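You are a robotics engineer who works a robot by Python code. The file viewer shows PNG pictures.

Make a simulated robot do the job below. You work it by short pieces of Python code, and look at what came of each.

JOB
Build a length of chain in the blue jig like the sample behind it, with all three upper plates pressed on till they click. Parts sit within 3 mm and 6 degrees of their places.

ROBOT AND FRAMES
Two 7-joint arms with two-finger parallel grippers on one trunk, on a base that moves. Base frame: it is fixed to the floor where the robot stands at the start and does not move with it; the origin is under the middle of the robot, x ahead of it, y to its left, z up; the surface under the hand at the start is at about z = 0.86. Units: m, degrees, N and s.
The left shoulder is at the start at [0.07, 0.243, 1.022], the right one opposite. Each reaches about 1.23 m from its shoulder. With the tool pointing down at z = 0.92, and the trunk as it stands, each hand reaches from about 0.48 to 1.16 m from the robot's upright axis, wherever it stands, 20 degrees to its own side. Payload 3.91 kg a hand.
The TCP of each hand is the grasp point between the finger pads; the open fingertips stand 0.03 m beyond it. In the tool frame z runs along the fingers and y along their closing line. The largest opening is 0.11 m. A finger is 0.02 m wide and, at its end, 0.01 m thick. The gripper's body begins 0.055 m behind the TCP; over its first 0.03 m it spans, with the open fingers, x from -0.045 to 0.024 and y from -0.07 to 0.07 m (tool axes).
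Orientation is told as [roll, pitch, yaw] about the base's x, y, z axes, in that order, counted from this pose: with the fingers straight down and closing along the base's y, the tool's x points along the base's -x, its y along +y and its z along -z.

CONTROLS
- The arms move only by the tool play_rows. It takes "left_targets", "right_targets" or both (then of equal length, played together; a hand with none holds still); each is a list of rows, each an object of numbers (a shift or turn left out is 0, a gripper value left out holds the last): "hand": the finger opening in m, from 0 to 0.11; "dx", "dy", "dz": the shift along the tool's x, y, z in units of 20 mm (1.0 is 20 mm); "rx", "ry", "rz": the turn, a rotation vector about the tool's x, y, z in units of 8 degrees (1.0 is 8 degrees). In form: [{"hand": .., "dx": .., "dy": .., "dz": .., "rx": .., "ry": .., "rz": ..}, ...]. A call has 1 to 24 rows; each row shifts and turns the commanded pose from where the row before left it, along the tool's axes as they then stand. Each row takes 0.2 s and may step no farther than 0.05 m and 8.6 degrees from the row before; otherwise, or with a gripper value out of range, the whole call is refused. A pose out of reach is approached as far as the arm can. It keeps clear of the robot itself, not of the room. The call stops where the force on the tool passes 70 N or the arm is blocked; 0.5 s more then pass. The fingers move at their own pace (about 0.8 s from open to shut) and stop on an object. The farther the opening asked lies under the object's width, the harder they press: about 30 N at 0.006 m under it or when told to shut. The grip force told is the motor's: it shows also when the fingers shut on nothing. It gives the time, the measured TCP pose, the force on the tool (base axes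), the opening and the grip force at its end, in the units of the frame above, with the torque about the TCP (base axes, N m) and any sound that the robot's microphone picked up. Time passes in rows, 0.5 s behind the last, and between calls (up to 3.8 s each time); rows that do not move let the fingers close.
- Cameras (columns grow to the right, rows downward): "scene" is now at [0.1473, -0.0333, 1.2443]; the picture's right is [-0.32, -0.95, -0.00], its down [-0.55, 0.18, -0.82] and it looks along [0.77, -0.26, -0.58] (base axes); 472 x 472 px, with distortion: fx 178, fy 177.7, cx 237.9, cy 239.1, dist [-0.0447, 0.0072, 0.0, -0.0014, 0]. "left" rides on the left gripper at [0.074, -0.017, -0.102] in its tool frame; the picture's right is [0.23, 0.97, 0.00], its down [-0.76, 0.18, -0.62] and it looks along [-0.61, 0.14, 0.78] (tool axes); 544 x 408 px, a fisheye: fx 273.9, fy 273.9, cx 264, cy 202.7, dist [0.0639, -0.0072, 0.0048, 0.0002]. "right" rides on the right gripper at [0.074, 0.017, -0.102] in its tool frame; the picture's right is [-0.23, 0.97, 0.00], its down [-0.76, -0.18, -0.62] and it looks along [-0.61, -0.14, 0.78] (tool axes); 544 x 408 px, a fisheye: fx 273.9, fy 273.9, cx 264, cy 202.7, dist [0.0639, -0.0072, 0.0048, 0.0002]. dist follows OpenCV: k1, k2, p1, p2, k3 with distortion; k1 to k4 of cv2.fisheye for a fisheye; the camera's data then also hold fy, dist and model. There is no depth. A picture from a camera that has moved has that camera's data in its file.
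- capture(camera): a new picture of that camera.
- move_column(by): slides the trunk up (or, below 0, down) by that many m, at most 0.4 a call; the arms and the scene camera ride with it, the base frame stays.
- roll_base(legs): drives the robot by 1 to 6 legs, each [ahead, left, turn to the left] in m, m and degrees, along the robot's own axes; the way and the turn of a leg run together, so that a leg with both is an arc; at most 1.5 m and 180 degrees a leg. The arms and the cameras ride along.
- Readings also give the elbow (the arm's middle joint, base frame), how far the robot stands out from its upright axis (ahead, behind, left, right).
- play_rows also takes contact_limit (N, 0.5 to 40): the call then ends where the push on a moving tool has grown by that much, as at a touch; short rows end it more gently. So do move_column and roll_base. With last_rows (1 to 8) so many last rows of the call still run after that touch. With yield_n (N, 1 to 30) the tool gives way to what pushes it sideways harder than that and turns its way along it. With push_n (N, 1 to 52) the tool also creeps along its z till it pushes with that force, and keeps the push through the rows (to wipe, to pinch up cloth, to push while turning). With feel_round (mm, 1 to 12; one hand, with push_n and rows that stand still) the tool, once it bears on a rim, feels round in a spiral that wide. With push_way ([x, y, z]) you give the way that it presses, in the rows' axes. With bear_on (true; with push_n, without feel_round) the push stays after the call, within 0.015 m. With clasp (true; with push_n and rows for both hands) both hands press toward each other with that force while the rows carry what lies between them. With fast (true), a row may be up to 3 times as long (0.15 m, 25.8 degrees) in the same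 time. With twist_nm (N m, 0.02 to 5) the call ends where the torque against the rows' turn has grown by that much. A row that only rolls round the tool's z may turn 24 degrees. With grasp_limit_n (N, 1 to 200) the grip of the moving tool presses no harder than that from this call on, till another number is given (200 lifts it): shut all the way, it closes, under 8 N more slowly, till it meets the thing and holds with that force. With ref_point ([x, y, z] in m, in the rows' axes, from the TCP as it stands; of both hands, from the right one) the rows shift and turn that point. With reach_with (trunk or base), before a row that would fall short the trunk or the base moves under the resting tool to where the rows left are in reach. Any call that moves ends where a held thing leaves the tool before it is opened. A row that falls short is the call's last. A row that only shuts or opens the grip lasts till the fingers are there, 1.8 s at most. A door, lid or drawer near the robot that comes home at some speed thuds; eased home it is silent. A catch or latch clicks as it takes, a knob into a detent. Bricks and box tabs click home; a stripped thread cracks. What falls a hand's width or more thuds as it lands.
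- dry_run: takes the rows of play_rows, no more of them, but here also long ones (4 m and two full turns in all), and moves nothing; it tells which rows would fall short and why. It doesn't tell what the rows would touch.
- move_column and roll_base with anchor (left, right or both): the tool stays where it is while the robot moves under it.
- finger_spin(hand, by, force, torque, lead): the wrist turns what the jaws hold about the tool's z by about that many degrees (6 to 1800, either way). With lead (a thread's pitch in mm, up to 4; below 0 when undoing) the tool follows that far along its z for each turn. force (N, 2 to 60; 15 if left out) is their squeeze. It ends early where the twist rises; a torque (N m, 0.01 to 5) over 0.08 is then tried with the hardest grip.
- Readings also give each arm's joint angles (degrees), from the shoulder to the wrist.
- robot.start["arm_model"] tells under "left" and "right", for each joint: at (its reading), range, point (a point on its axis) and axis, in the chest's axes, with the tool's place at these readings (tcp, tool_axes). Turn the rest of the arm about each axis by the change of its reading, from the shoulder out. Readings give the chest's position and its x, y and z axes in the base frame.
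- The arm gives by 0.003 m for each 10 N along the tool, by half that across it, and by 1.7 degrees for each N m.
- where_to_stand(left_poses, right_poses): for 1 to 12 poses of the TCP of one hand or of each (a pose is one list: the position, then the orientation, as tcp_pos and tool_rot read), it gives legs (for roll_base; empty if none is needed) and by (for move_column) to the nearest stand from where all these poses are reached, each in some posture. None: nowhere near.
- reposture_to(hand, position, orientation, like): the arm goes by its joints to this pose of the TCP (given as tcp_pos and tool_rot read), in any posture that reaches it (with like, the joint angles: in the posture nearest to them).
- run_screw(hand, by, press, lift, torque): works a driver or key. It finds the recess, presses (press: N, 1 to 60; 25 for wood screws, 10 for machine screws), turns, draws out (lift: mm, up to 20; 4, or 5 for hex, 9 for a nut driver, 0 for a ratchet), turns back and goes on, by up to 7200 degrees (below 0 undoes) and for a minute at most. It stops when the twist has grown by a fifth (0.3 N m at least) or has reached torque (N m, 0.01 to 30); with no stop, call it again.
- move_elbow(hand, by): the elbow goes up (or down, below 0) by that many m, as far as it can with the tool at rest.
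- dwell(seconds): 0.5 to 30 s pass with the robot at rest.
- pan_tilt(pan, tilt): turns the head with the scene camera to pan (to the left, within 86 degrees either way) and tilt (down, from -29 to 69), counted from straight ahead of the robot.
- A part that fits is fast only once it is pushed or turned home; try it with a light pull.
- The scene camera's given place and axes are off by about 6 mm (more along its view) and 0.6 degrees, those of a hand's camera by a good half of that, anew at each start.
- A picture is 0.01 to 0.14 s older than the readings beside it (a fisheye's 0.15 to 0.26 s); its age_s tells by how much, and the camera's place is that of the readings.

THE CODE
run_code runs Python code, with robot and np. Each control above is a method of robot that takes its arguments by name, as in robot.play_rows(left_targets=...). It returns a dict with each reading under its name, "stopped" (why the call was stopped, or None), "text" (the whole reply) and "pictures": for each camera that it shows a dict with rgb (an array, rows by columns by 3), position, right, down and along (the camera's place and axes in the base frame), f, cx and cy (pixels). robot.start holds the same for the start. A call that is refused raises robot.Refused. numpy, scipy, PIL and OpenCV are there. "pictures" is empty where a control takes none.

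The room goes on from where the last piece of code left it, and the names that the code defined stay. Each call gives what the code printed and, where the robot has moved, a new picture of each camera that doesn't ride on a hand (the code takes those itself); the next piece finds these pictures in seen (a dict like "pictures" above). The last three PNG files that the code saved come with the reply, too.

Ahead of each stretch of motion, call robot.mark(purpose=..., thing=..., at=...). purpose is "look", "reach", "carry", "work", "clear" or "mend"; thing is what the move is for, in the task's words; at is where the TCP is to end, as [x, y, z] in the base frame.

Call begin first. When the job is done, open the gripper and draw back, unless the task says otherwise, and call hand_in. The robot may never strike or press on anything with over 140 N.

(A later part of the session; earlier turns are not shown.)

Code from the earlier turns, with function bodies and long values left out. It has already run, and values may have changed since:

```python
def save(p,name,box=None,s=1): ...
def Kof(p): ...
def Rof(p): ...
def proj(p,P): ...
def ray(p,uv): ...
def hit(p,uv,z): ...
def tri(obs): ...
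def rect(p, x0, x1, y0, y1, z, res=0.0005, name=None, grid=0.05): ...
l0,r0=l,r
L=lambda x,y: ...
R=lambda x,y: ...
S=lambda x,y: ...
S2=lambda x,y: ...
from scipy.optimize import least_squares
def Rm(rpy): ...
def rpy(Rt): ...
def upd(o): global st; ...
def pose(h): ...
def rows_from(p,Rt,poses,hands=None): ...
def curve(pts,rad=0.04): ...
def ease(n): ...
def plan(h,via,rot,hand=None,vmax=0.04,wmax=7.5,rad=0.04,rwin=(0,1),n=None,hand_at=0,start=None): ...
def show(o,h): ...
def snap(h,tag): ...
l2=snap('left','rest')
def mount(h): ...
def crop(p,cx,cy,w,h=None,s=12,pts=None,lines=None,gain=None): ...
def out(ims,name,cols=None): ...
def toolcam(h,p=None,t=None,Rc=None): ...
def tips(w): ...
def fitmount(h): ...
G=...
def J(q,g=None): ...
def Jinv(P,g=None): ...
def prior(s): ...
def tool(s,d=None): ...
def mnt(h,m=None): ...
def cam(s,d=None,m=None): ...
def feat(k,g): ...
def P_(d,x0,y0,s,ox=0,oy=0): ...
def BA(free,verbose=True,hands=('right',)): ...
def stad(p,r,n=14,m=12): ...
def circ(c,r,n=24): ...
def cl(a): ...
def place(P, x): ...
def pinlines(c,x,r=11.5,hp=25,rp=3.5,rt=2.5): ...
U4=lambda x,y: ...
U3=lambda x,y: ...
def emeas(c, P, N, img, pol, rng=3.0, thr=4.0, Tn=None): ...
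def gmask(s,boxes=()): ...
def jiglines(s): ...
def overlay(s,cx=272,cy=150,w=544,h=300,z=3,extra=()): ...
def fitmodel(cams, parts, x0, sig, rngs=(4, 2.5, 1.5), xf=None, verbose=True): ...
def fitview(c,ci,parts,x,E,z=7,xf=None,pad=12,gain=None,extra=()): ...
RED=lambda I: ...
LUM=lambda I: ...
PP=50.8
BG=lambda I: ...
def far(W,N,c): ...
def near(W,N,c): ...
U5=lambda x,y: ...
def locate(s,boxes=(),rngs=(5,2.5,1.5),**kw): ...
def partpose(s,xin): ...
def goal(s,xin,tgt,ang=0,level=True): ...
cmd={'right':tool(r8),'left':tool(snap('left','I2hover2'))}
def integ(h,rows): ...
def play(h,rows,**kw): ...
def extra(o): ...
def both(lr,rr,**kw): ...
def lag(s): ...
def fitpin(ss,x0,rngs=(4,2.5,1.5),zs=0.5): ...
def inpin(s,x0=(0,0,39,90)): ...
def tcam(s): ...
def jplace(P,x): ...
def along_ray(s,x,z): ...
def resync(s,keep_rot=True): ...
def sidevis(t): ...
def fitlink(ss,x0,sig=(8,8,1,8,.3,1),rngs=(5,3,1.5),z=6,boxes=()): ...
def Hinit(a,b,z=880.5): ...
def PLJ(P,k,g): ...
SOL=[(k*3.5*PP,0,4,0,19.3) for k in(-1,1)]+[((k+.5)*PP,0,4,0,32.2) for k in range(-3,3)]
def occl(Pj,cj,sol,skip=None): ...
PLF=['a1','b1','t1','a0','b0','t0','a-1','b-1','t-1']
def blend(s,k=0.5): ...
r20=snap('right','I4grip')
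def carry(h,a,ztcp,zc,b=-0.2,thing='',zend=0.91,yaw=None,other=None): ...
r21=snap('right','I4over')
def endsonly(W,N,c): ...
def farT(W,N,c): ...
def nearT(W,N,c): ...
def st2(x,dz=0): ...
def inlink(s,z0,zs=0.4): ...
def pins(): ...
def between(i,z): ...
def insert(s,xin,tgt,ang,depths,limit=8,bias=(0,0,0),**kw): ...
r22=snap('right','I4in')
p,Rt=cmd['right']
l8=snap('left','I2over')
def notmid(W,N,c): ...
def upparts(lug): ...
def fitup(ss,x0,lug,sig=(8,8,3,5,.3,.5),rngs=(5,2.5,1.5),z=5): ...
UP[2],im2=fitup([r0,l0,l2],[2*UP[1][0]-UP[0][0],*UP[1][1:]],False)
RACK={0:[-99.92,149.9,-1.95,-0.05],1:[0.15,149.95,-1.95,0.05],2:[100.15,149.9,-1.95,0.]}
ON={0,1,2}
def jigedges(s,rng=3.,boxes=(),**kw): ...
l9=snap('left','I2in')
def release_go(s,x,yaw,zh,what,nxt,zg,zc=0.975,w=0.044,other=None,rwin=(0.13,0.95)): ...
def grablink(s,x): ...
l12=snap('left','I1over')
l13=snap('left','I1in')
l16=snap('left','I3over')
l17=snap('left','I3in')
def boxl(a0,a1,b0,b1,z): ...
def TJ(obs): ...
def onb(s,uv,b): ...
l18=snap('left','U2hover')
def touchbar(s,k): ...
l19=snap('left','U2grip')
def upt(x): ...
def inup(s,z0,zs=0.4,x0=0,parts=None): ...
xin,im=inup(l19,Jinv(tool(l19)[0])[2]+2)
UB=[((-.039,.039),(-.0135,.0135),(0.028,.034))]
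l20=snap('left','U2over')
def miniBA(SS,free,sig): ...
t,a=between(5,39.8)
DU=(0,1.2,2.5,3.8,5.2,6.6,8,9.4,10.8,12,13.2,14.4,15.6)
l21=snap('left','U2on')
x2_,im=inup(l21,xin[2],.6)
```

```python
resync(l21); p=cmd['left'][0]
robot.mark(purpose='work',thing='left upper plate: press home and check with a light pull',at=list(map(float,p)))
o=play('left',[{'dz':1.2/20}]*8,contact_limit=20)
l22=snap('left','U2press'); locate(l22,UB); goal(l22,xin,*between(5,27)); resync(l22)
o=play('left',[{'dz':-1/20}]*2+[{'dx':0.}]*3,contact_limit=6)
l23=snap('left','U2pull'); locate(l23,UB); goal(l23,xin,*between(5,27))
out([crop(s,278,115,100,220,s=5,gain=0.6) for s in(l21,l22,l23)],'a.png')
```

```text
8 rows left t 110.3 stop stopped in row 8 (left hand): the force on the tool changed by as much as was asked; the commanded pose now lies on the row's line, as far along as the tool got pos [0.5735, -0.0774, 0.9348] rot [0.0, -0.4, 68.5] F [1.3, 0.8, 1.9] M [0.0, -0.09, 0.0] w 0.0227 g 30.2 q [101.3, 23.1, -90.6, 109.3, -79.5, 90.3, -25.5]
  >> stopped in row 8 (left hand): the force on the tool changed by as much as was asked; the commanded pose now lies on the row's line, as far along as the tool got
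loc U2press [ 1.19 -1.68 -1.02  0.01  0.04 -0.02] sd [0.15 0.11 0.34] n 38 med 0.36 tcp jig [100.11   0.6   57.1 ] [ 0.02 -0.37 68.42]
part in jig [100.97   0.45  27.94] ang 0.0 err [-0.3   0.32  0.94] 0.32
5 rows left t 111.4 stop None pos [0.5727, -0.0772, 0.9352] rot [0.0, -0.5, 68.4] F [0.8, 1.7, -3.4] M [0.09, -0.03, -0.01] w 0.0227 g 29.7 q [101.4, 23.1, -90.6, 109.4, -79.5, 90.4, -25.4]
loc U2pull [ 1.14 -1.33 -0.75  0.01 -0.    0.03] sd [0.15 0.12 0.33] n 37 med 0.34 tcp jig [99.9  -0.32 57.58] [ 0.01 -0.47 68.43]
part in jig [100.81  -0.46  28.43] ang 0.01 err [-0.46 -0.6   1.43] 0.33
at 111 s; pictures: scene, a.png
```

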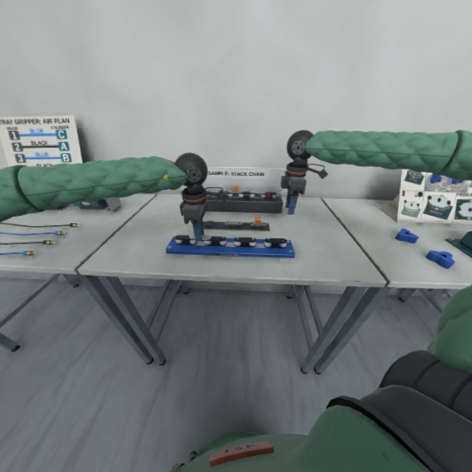

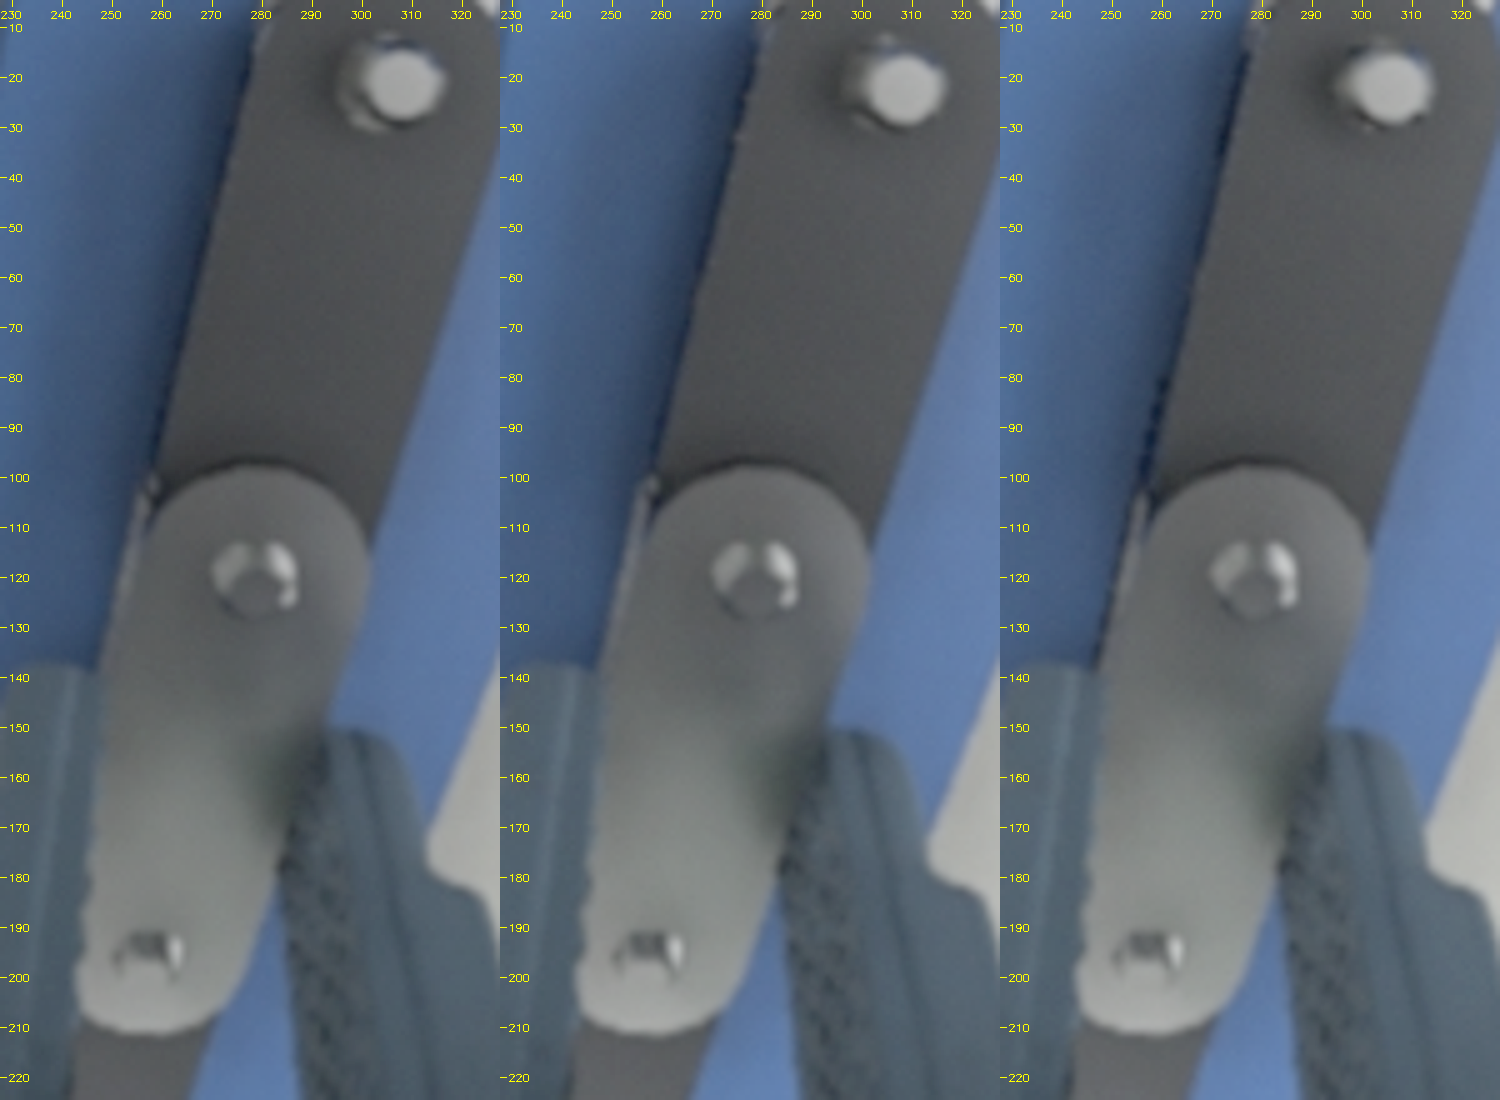

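```python
SOL.append((2*PP,PP/2,12,23,28))
resync(l23); r25=snap('right','wait3'); locate(r25); resync(r25)
W=J([340,20,125])[0]
robot.mark(purpose='clear',thing='left upper plate',at=list(map(float,W)))
o=play('left',[{'dz':1.6/20},{'hand':0.044}])
p=cmd['left'][0]; lr=plan('left',[p+[0,0,.06],W],[0,0,G['A']],start=cmd['left'],rad=0.035)
T=J([RACK[0][0],RACK[0][1],64])[0]; p=cmd['right'][0]
robot.mark(purpose='reach',thing='upper plate with the orange lug',at=[float(T[0]),float(T[1]),0.91])
rr=plan('right',[T+[0,0,.035],T],[0,0,G['A']],start=cmd['right'],rad=0.035,n=len(lr)-1)
o=both(lr,rr)
r26=snap('right','U0hover'); locate(r26); lag(r26); out(overlay(r26),'r.png')
xu,ims=fitup([r26],RACK[0]+[12,4.1],True,sig=(3,3,.3,2,.2,.2),rngs=(2,1.5))
```

```text
loc wait3 [-0.27 -0.74 -0.12 -0.02  0.   -0.02] sd [0.24 0.27 0.3 ] n 78 med 0.19 tcp jig [-213.27  125.48  103.78] [ 0.05 -0.17 68.34]
2 rows left t 112.3 stop None pos [0.5732, -0.0768, 0.935] rot [0.0, 0.0, 67.9] F [-1.3, 0.0, -0.3] M [-0.01, 0.02, 0.03] w 0.0442 g 0.0 q [101.2, 23.3, -90.5, 109.3, -79.4, 90.1, -26.1]
10 every row is in reach
left t 114.7 stop None pos [0.6807, 0.139, 1.0036] rot [0.1, 0.0, 68.3] F [0.4, -0.5, -0.5] M [0.02, 0.0, -0.01] w 0.0442 g 0.0 q [103.4, 40.3, -88.1, 102.6, -78.1, 97.8, -48.4]
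right t 114.7 stop None pos [0.6387, -0.3179, 0.9415] rot [0.1, -0.2, 68.4] F [0.2, 0.4, -0.2] M [0.01, 0.0, 0.01] w 0.0439 g 0.1 q [-50.3, 126.7, 52.1, 110.9, 109.5, -78.0, -20.5]
loc U0hover [-0.6  -0.92  0.11 -0.02 -0.02  0.06] sd [0.15 0.13 0.18] n 138 med 0.23 tcp jig [-99.61 148.97  64.72] [ 0.04 -0.2  68.43]
actual-cmd (jig) [ 0.31 -0.93  0.72] [ 0.04 -0.2   0.08]
fit [-99.95 149.87  -1.97   0.01  12.03   4.15] sd [0.12 0.06 0.26 0.13 0.07 0.06] n 53 med 0.12
at 115 s; pictures: scene, r.png
```

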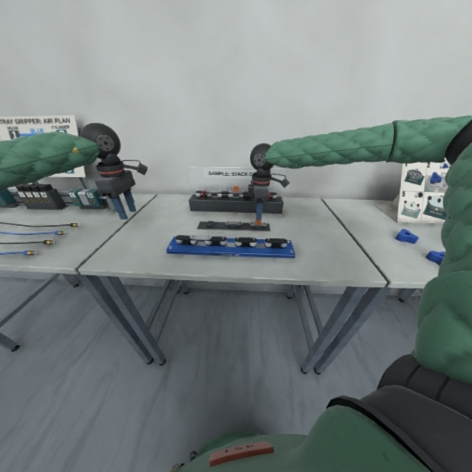

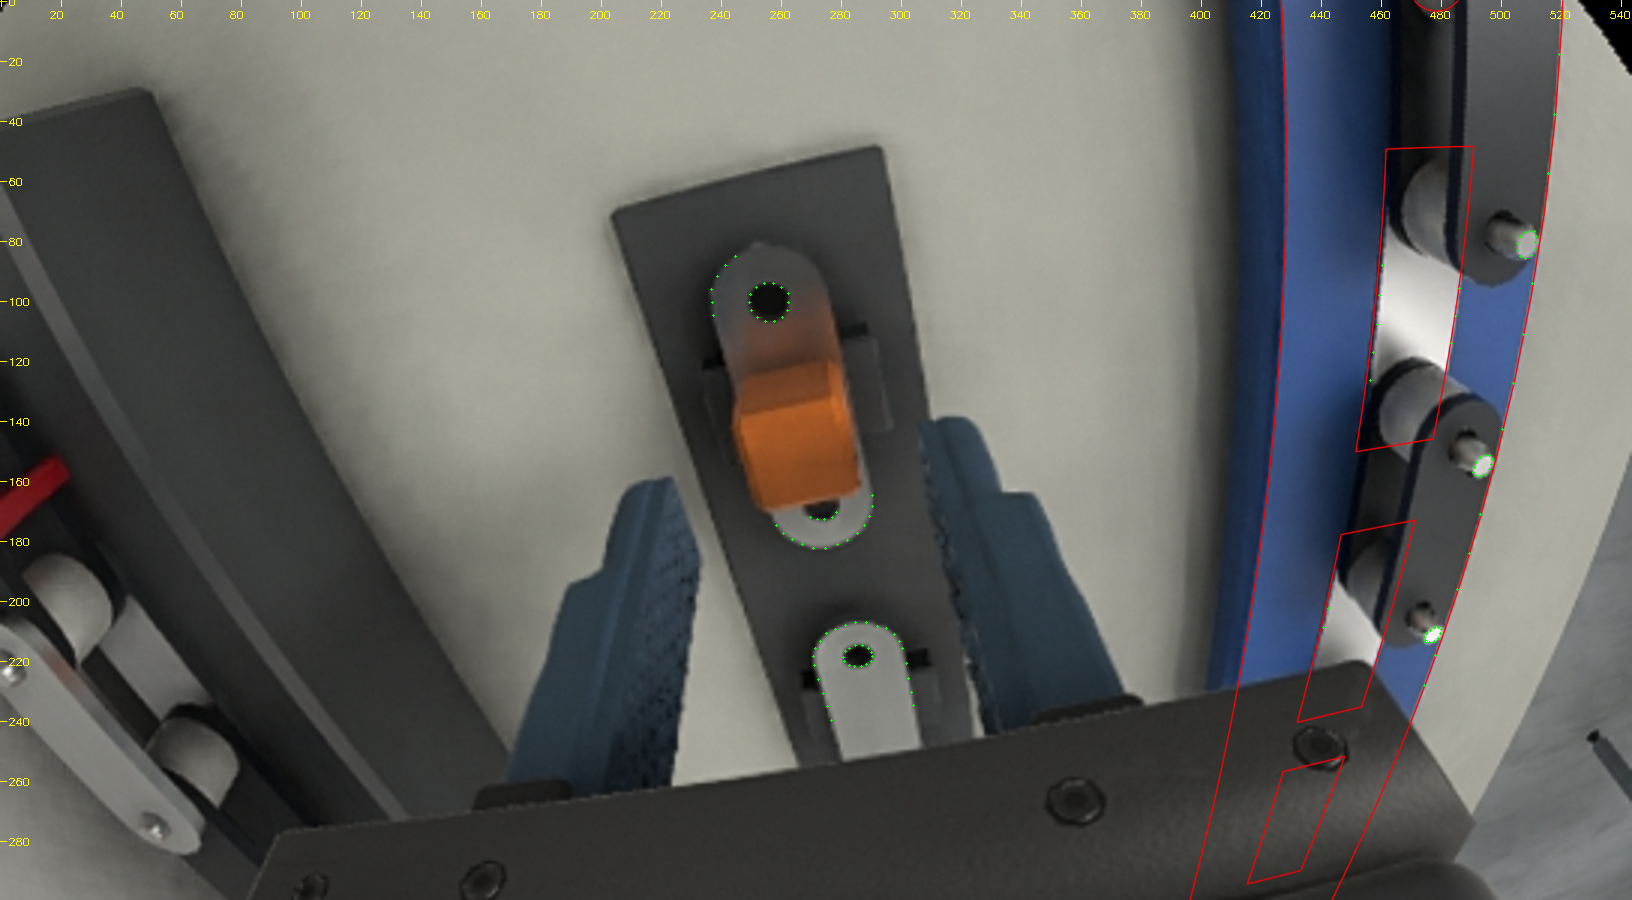

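```python
ims=[]
for s,box in((r20,(80,90,150,170)),(r26,(265,135,80,120)),(l8,(65,50,90,100))):
    c=cam(s); Ls=[proj(c,J(a)) for a in(boxl(-110.9,-88.9,139.9,159.9,20),boxl(-110.9,-88.9,139.9,159.9,-2))]
    ims.append(crop(s,*box,s=5,gain=0.6,lines=Ls))
# sample: pins of the middle plate and lug
def lugmask(s): I=s['rgb'].astype(float); return (I[...,0]-I[...,2]>55)
prior(l0)
out([crop(l0,40,120,70,60,s=10),crop(l2,45,170,70,60,s=10)],'l.png')
TJ([(cam(l0),(48.7,127.3)),(cam(l2),(59.2,175.5))])
out(ims,'a.png')
```

```text
[ 24.2 312.8  68.6] [array([ 0.4, -0.1]), array([-0.4,  0.1])]
at 115 s; pictures: l.png
```

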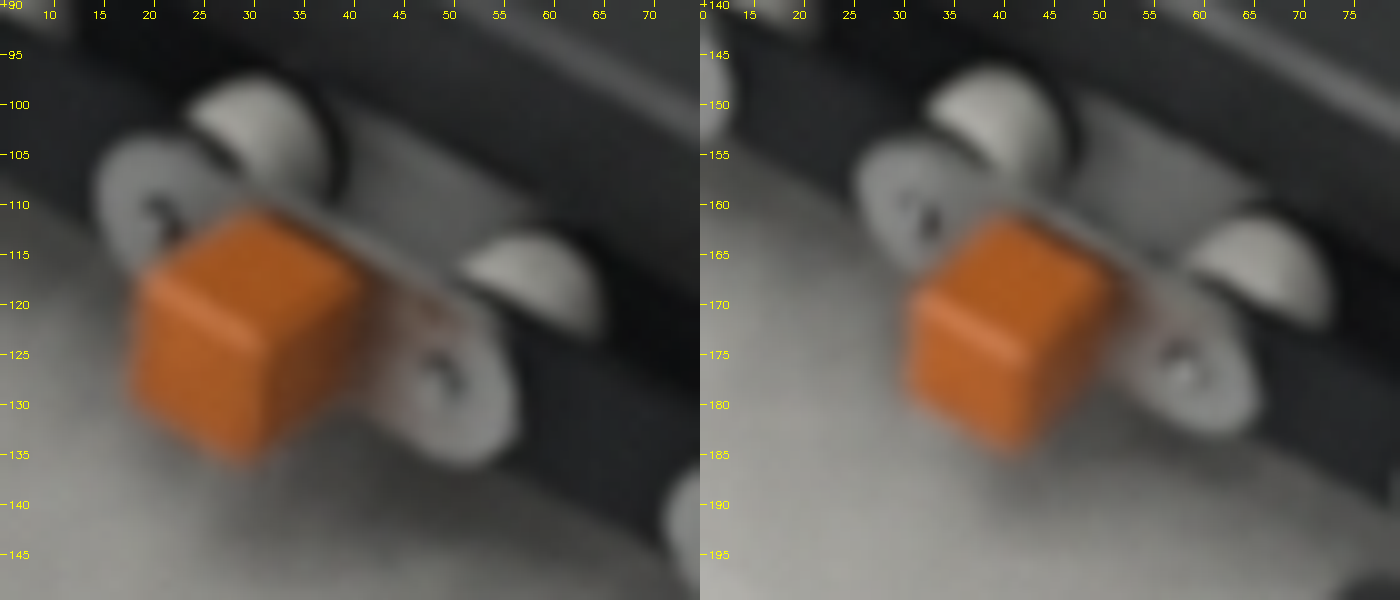

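View /workdir/runs/start0/a.png

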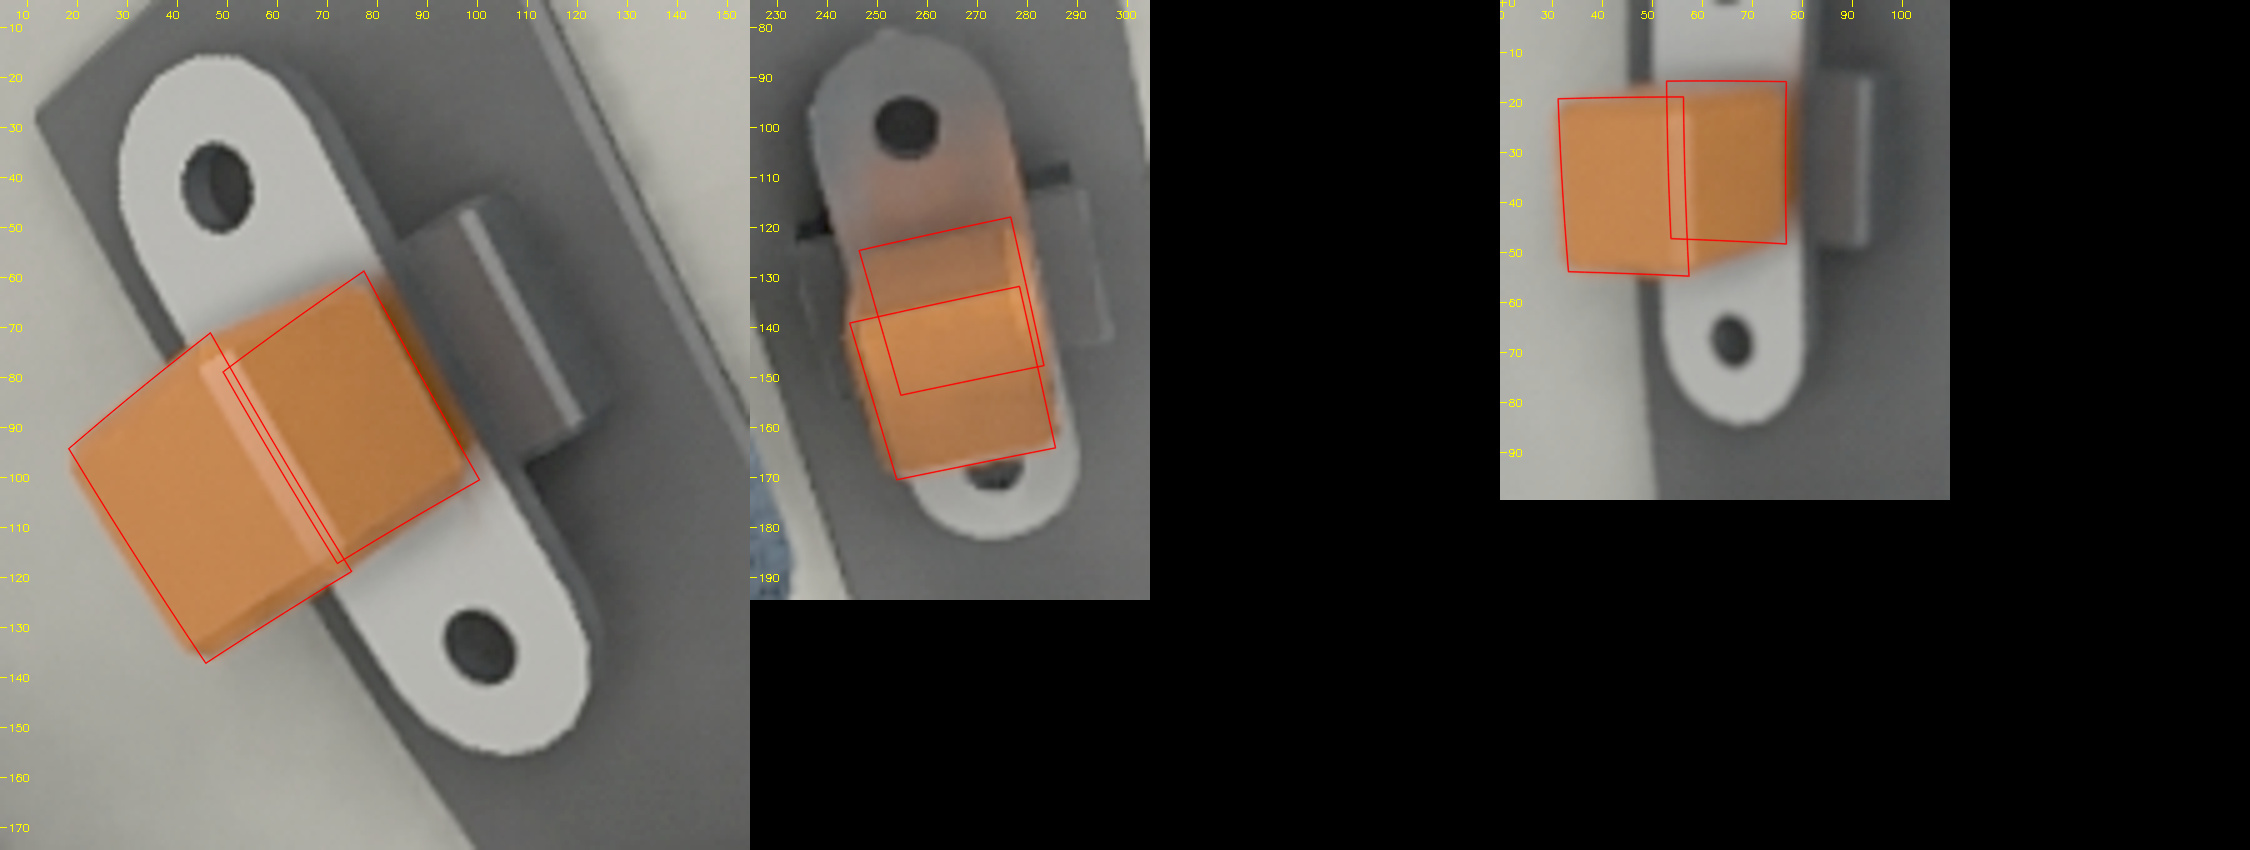

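```python
cmd['right']=blend(r26,0.8); T=J([RACK[0][0],RACK[0][1],33])[0]
o=play('right',plan('right',[T+[0,0,.018],T],[0,0,G['A']],vmax=0.014,start=cmd['right'])+[{'hand':0.0}],grasp_limit_n=200)
ON.discard(0)
OB=[((-.039,.039),(-.0135,.0135),(0.034,.040)),((-.012,.012),(-.012,.012),(0.012,.035))]
r27=snap('right','U0grip'); locate(r27,OB); lag(r27)
assert 0.019<o['right_grip_width']<0.024
GRN=lambda I:I[...,1]
def upt2(x):
    P,N=stad(PP,x[4],24,8); m=(P[:,0]>27)|(P[:,0]<-33); return P[m],N[m]
upin2=[(upt2,GRN,0,3,None),(lambda x:circ([PP/2,0,0],x[5],20),LUM,1,4,None)]
xin,im=inup(r27,Jinv(tool(r27)[0])[2]+1.95,0.2,parts=upin2)
p,Rt=tool(r27); print(Rt.T@(J(RACK[0][:3])[0]-p)*1000); assert abs(xin[0])<3
miniBA([r26,r27],PLF[3:],0.4)
resync(r27); t,a=between(3,39.5)
o=carry('right',t[0]+xin[0],41.5+xin[2],0.98,b=t[1],thing='upper plate with the orange lug onto the middle pins',zend=0.94)
r28=snap('right','U0over'); locate(r28,OB); lag(r28); x2_,im2=inup(r28,xin[2],.2,parts=upin2); goal(r28,xin,t,a)
out(overlay(r28),'r.png'); out([im,im2],'b.png')
```

```text
5 rows right t 116.5 stop None pos [0.6382, -0.3198, 0.9098] rot [0.3, -0.3, 68.4] F [0.2, 0.9, -0.5] M [0.01, 0.02, 0.0] w 0.021 g 30.2 q [-49.6, 127.9, 47.4, 111.5, 109.3, -73.5, -20.8]
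loc U0grip [-0.11 -0.71 -1.2  -0.01 -0.02  0.01] sd [0.3  0.55 0.46] n 39 med 0.23 tcp jig [-99.77 149.56  31.34] [ 0.25 -0.31 68.39]
actual-cmd (jig) [ 0.15 -0.34 -1.66] [ 0.25 -0.31  0.04]
Traceback (most recent call last):
  File "code61", line 12, in <module>
    xin,im=inup(r27,Jinv(tool(r27)[0])[2]+1.95,0.2,parts=upin2)
           ~~~~^^^^^^^^^^^^^^^^^^^^^^^^^^^^^^^^^^^^^^^^^^^^^^^^
  File "code53", line 17, in inup
    c=tcam(s); x,E=fitmodel([c],pa,[x0,0,z0,0,12.05,4.1],[5,.3,zs,.3,.1,.1],rngs=(3,2,1.3))
                   ~~~~~~~~^^^^^^^^^^^^^^^^^^^^^^^^^^^^^^^^^^^^^^^^^^^^^^^^^^^^^^^^^^^^^^^^
  File "code19", line 24, in fitmodel
    so=least_squares(res,x,loss='soft_l1',f_scale=1.5); x=so.x
  File "code19", line 23, in res
    def res(x): return np.concatenate([np.sum((proj(cams[ci],xf(fn(x)[0][m],x))-uv)*n,1)/0.4 for ci,fn,m,uv,n in E]+[(x-x0)/sig])
                                                                ~~~~~~~~^^^
IndexError: boolean index did not match indexed array along axis 0; size of axis is 34 but size of corresponding boolean axis is 36
at 117 s; pictures: scene
```

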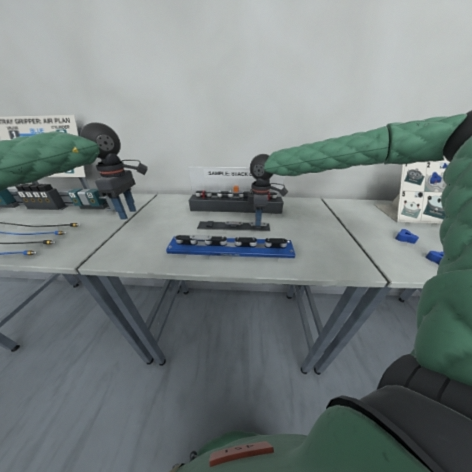

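```python
def upt2(x):
    P,N=stad(PP,x[4],24,8); m=(N[:,0]>0.1)|(N[:,0]<-0.6); return P[m],N[m]
upin2=[(upt2,GRN,0,3,None),(lambda x:circ([PP/2,0,0],x[5],20),LUM,1,4,None)]
miniBA([r26,r27],PLF[3:],0.4)
xin,im=inup(r27,Jinv(tool(r27)[0])[2]+1.95,0.4,parts=upin2)
p,Rt=tool(r27); print(Rt.T@(J(RACK[0][:3])[0]-p)*1000)
out(im,'b.png'); out(overlay(r27),'r.png'); import time; time.sleep(0.3)
```

```text
{'a0': (-0.13, 0.26), 'b0': (-0.42, 0.27), 't0': (-0.16, 0.42), 'a-1': (-101.4, 0.2), 'b-1': (-0.68, 0.18), 't-1': (0.06, 0.25)}
U0hover [-0.56 -0.87  0.1   0.    0.01  0.02] [-99.54 148.98  64.71]
U0grip [-0.08 -0.64 -1.07 -0.01 -0.01  0.01] [-99.7  149.57  31.48]
fit [-0.13 -0.33 34.02  0.02 12.07  4.19] sd [0.15 0.09 0.31 0.18 0.07 0.05] n 56 med 0.14
[ 0.4028 -0.4793 33.4256]
at 117 s; pictures: b.png, r.png
```

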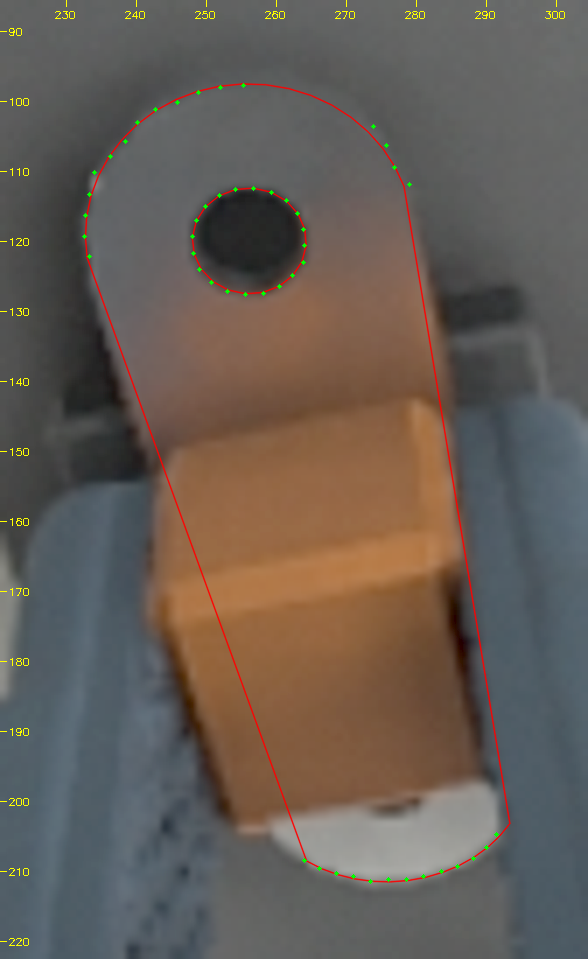

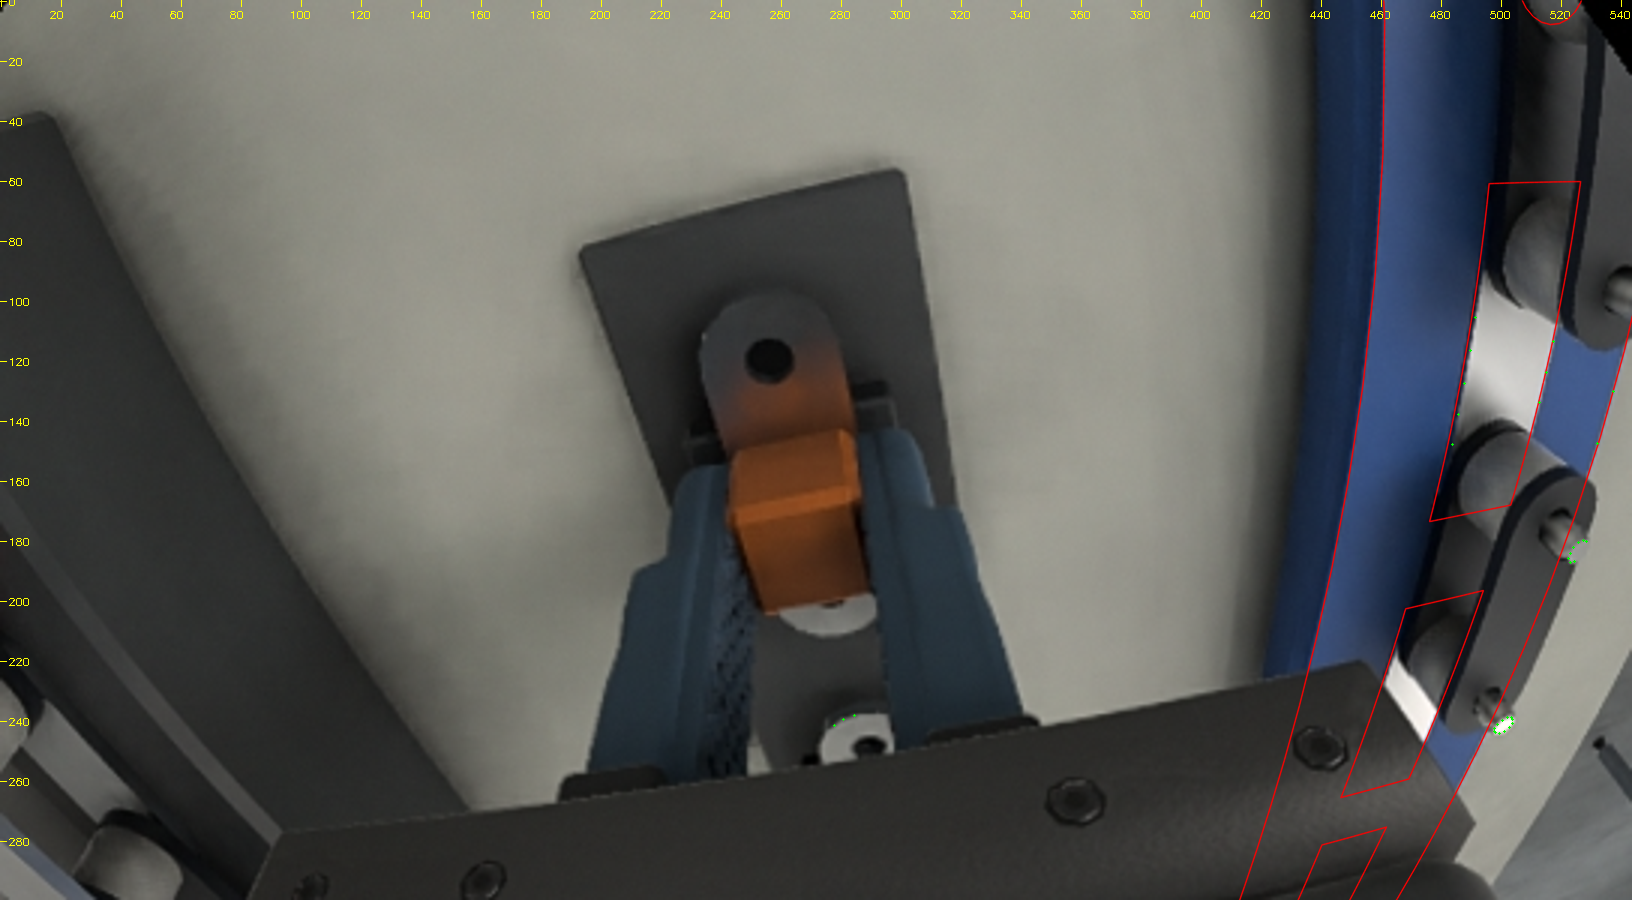

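```python
resync(r27); t,a=between(3,39.5); t[1]=-0.1
o=carry('right',t[0]+xin[0],41+xin[2],0.98,b=t[1]-0.3,thing='upper plate with the orange lug onto the middle pins',zend=0.94)
r28=snap('right','U0over'); locate(r28,OB); lag(r28); x2_,im2=inup(r28,xin[2],.2,parts=upin2)
miniBA([l23,r26,r27,r28],PLF[3:],0.4); goal(r28,xin,*between(3,39.5))
out(overlay(r28),'r.png'); out([im2],'b.png'); time.sleep(.3)
```

```text
every row is in reach
13 rows right t 119.4 stop None pos [0.5367, -0.1725, 0.9543] rot [0.3, -0.3, 68.4] F [-0.9, -0.3, 0.0] M [-0.01, -0.02, 0.0] w 0.021 g 30.4 q [-45.1, 136.4, 52.5, 124.0, 114.7, -70.7, -2.7]
loc U0over [ 0.35 -0.45 -0.26 -0.01 -0.03 -0.01] sd [0.16 0.13 0.26] n 101 med 0.19 tcp jig [-0.66  0.72 76.97] [ 0.27 -0.3  68.42]
actual-cmd (jig) [-0.4   1.12  1.95] [ 0.27 -0.3   0.06]
fit [-0.18 -0.37 34.08  0.1  12.13  4.19] sd [0.1  0.09 0.18 0.18 0.06 0.05] n 54 med 0.16
{'a0': (-0.26, 0.2), 'b0': (-0.12, 0.16), 't0': (-0.72, 0.37), 'a-1': (-101.42, 0.16), 'b-1': (-0.67, 0.16), 't-1': (0.07, 0.24)}
U2pull [ 1.09 -1.19 -0.73 -0.01 -0.03 -0.01] [100.01  -0.42  57.6 ]
U0hover [-0.56 -0.86  0.1  -0.01  0.01  0.02] [-99.53 148.98  64.7 ]
U0grip [-0.13 -0.58 -1.14 -0.02 -0.01  0.01] [-99.66 149.5   31.4 ]
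U0over [ 0.35 -0.46 -0.26 -0.01 -0.03 -0.01] [-0.68  0.72 76.98]
part in jig [-0.37  0.89 42.96] ang 0.04 err [-0.11  1.01  3.46] 0.76
at 119 s; pictures: scene, r.png, b.png
```

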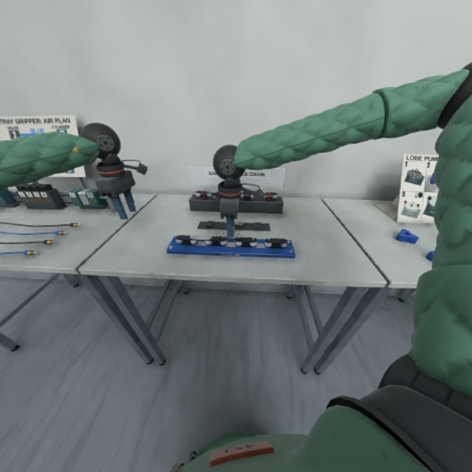

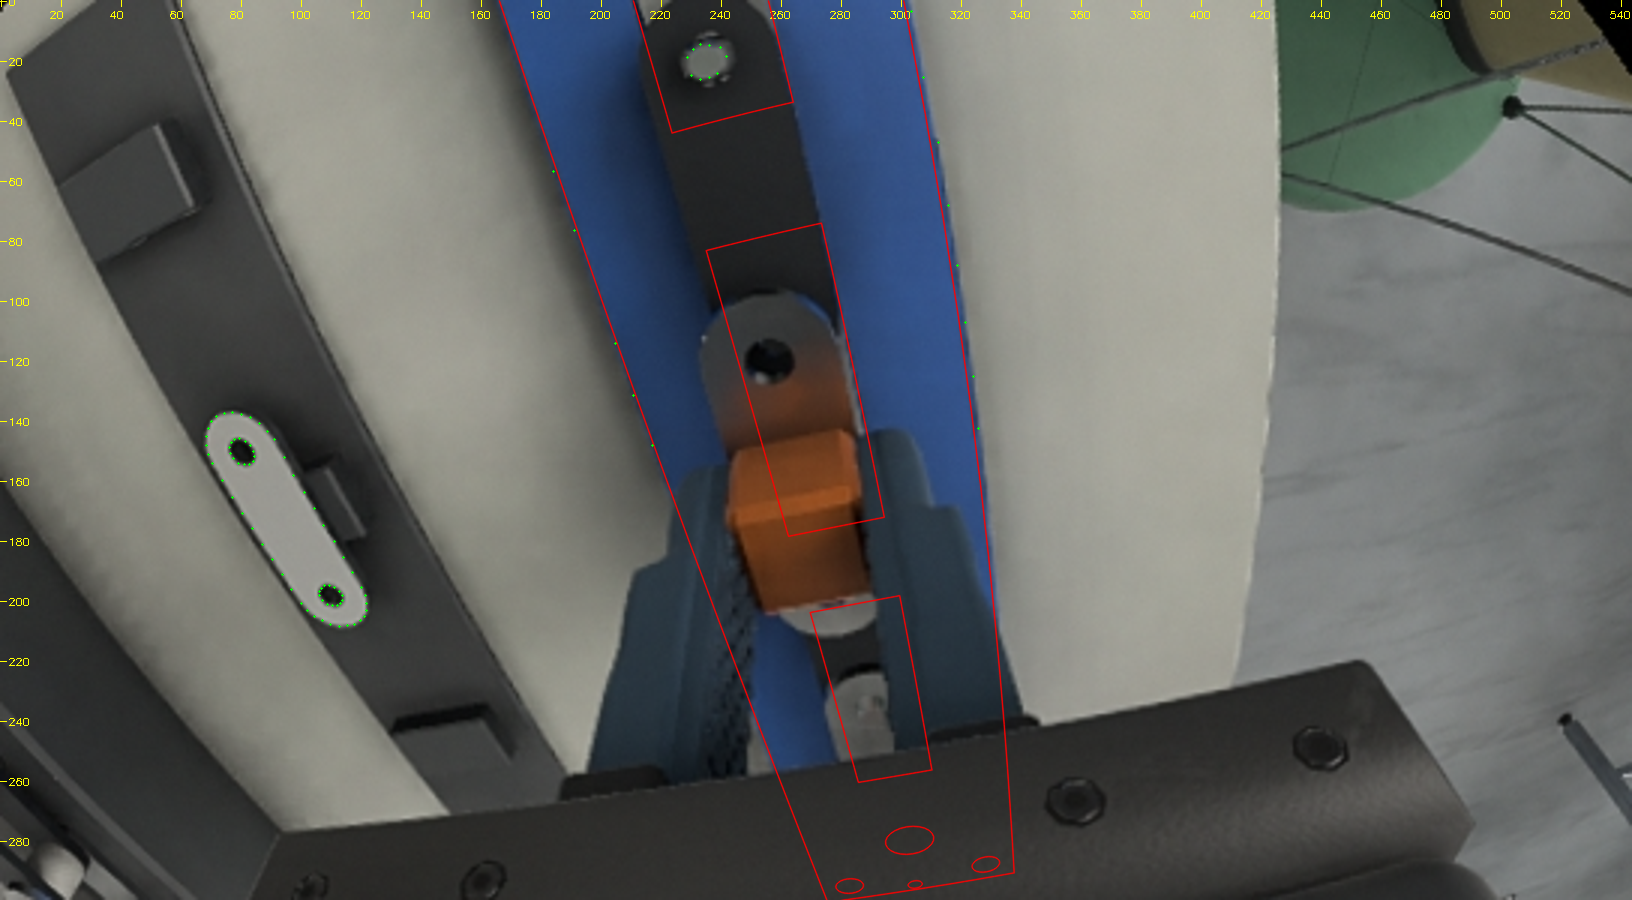

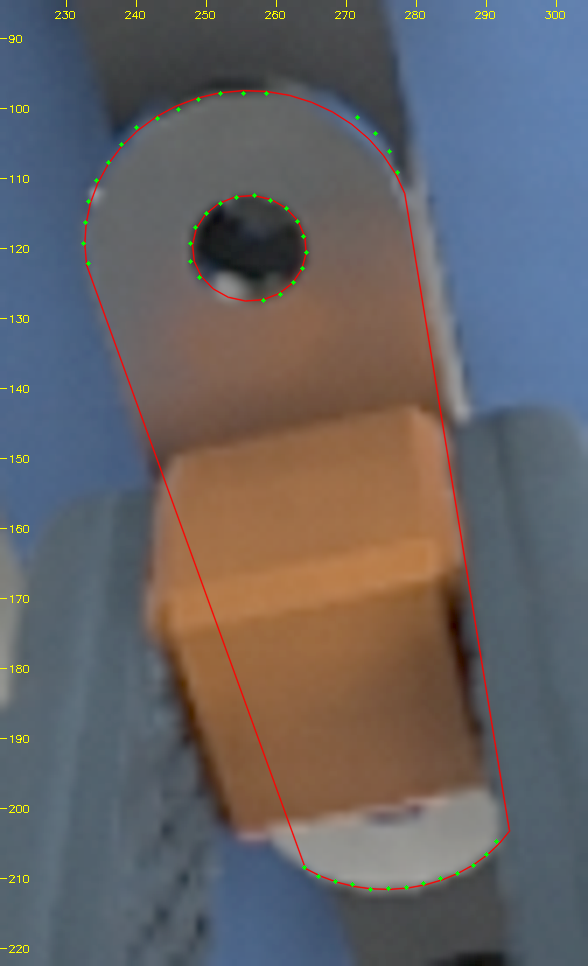

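```python
t,a=between(3,40)
o=insert(r28,xin,t,a*0.6,DU+(16.6,),limit=7)
r29=snap('right','U0on'); locate(r29,OB); lag(r29); goal(r29,xin,*between(3,28))
def presspull(s,xin,B,i,thing):
    h=s['hand']; resync(s); robot.mark(purpose='work',thing=thing+': press home and check with a light pull',at=list(map(float,cmd[h][0])))
    play(h,[{'dz':1.5/20}]*7,contact_limit=20)
    s2=snap(h,'press'); locate(s2,B); goal(s2,xin,*between(i,28)); resync(s2)
    play(h,[{'dz':-1.3/20}]*2+[{'dx':0.}]*3,contact_limit=10)
    s3=snap(h,'pull'); locate(s3,B); goal(s3,xin,*between(i,28))
    out([crop(q,258,125,100,240,s=5,gain=0.6) for q in(s,s2,s3)],'b.png'); return s3
if partpose(r29,xin)[0][2]<31: r30=presspull(r29,xin,OB,3,'upper plate with the orange lug')
out(overlay(r29),'r.png'); time.sleep(.3)
```

```text
part in jig [-0.37  0.89 42.96] ang 0.04 err [-0.11  1.01  2.96] 0.47
14 rows right t 122.7 stop stopped in row 14 (right hand): the force on the tool changed by as much as was asked; the commanded pose now lies on the row's line, as far along as the tool got pos [0.5365, -0.1727, 0.939] rot [0.2, -0.2, 67.9] F [-0.5, -0.6, -1.7] M [-0.06, -0.03, -0.01] w 0.021 g 29.9 q [-45.8, 136.8, 51.6, 124.5, 113.6, -69.3, -1.6]
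heard snap
  >> heard: snap
  >> stopped in row 14 (right hand): the force on the tool changed by as much as was asked; the commanded pose now lies on the row's line, as far along as the tool got
loc U0on [-0.28 -0.87 -0.32  0.02 -0.02  0.09] sd [0.14 0.12 0.24] n 97 med 0.19 tcp jig [-0.46 -0.14 61.29] [ 0.25 -0.21 67.94]
actual-cmd (jig) [-0.31  1.28  5.83] [ 0.25 -0.21  0.06]
part in jig [-0.21  0.04 27.27] ang -0.44 err [ 0.05  0.16 -0.73] 0.28
7 rows right t 124.5 stop stopped in row 7 (right hand): the force on the tool changed by as much as was asked; the commanded pose now lies on the row's line, as far along as the tool got pos [0.537, -0.1725, 0.939] rot [0.1, -0.2, 67.9] F [0.0, 0.5, 1.8] M [-0.02, -0.07, -0.02] w 0.021 g 30.3 q [-45.7, 136.9, 51.5, 124.4, 113.6, -69.1, -1.6]
  >> stopped in row 7 (right hand): the force on the tool changed by as much as was asked; the commanded pose now lies on the row's line, as far along as the tool got
loc press [-0.31 -0.77 -0.6   0.02  0.01  0.06] sd [0.14 0.12 0.23] n 97 med 0.18 tcp jig [-0.03  0.2  61.02] [ 0.21 -0.2  67.91]
part in jig [ 0.22  0.41 27.  ] ang -0.47 err [ 0.48  0.53 -1.  ] 0.25
5 rows right t 125.7 stop None pos [0.5363, -0.1709, 0.9401] rot [0.3, -0.4, 67.9] F [1.0, 2.1, -4.4] M [0.04, -0.04, -0.01] w 0.021 g 30.0 q [-45.6, 136.8, 51.5, 124.5, 113.7, -69.2, -1.7]
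loc pull [-0.76 -1.34 -0.27 -0.   -0.02  0.02] sd [0.14 0.11 0.24] n 98 med 0.18 tcp jig [-0.54 -0.19 62.49] [ 0.3  -0.35 67.88]
part in jig [-0.2  -0.04 28.47] ang -0.5 err [0.05 0.08 0.47] 0.22
at 126 s; pictures: scene, b.png, r.png
```

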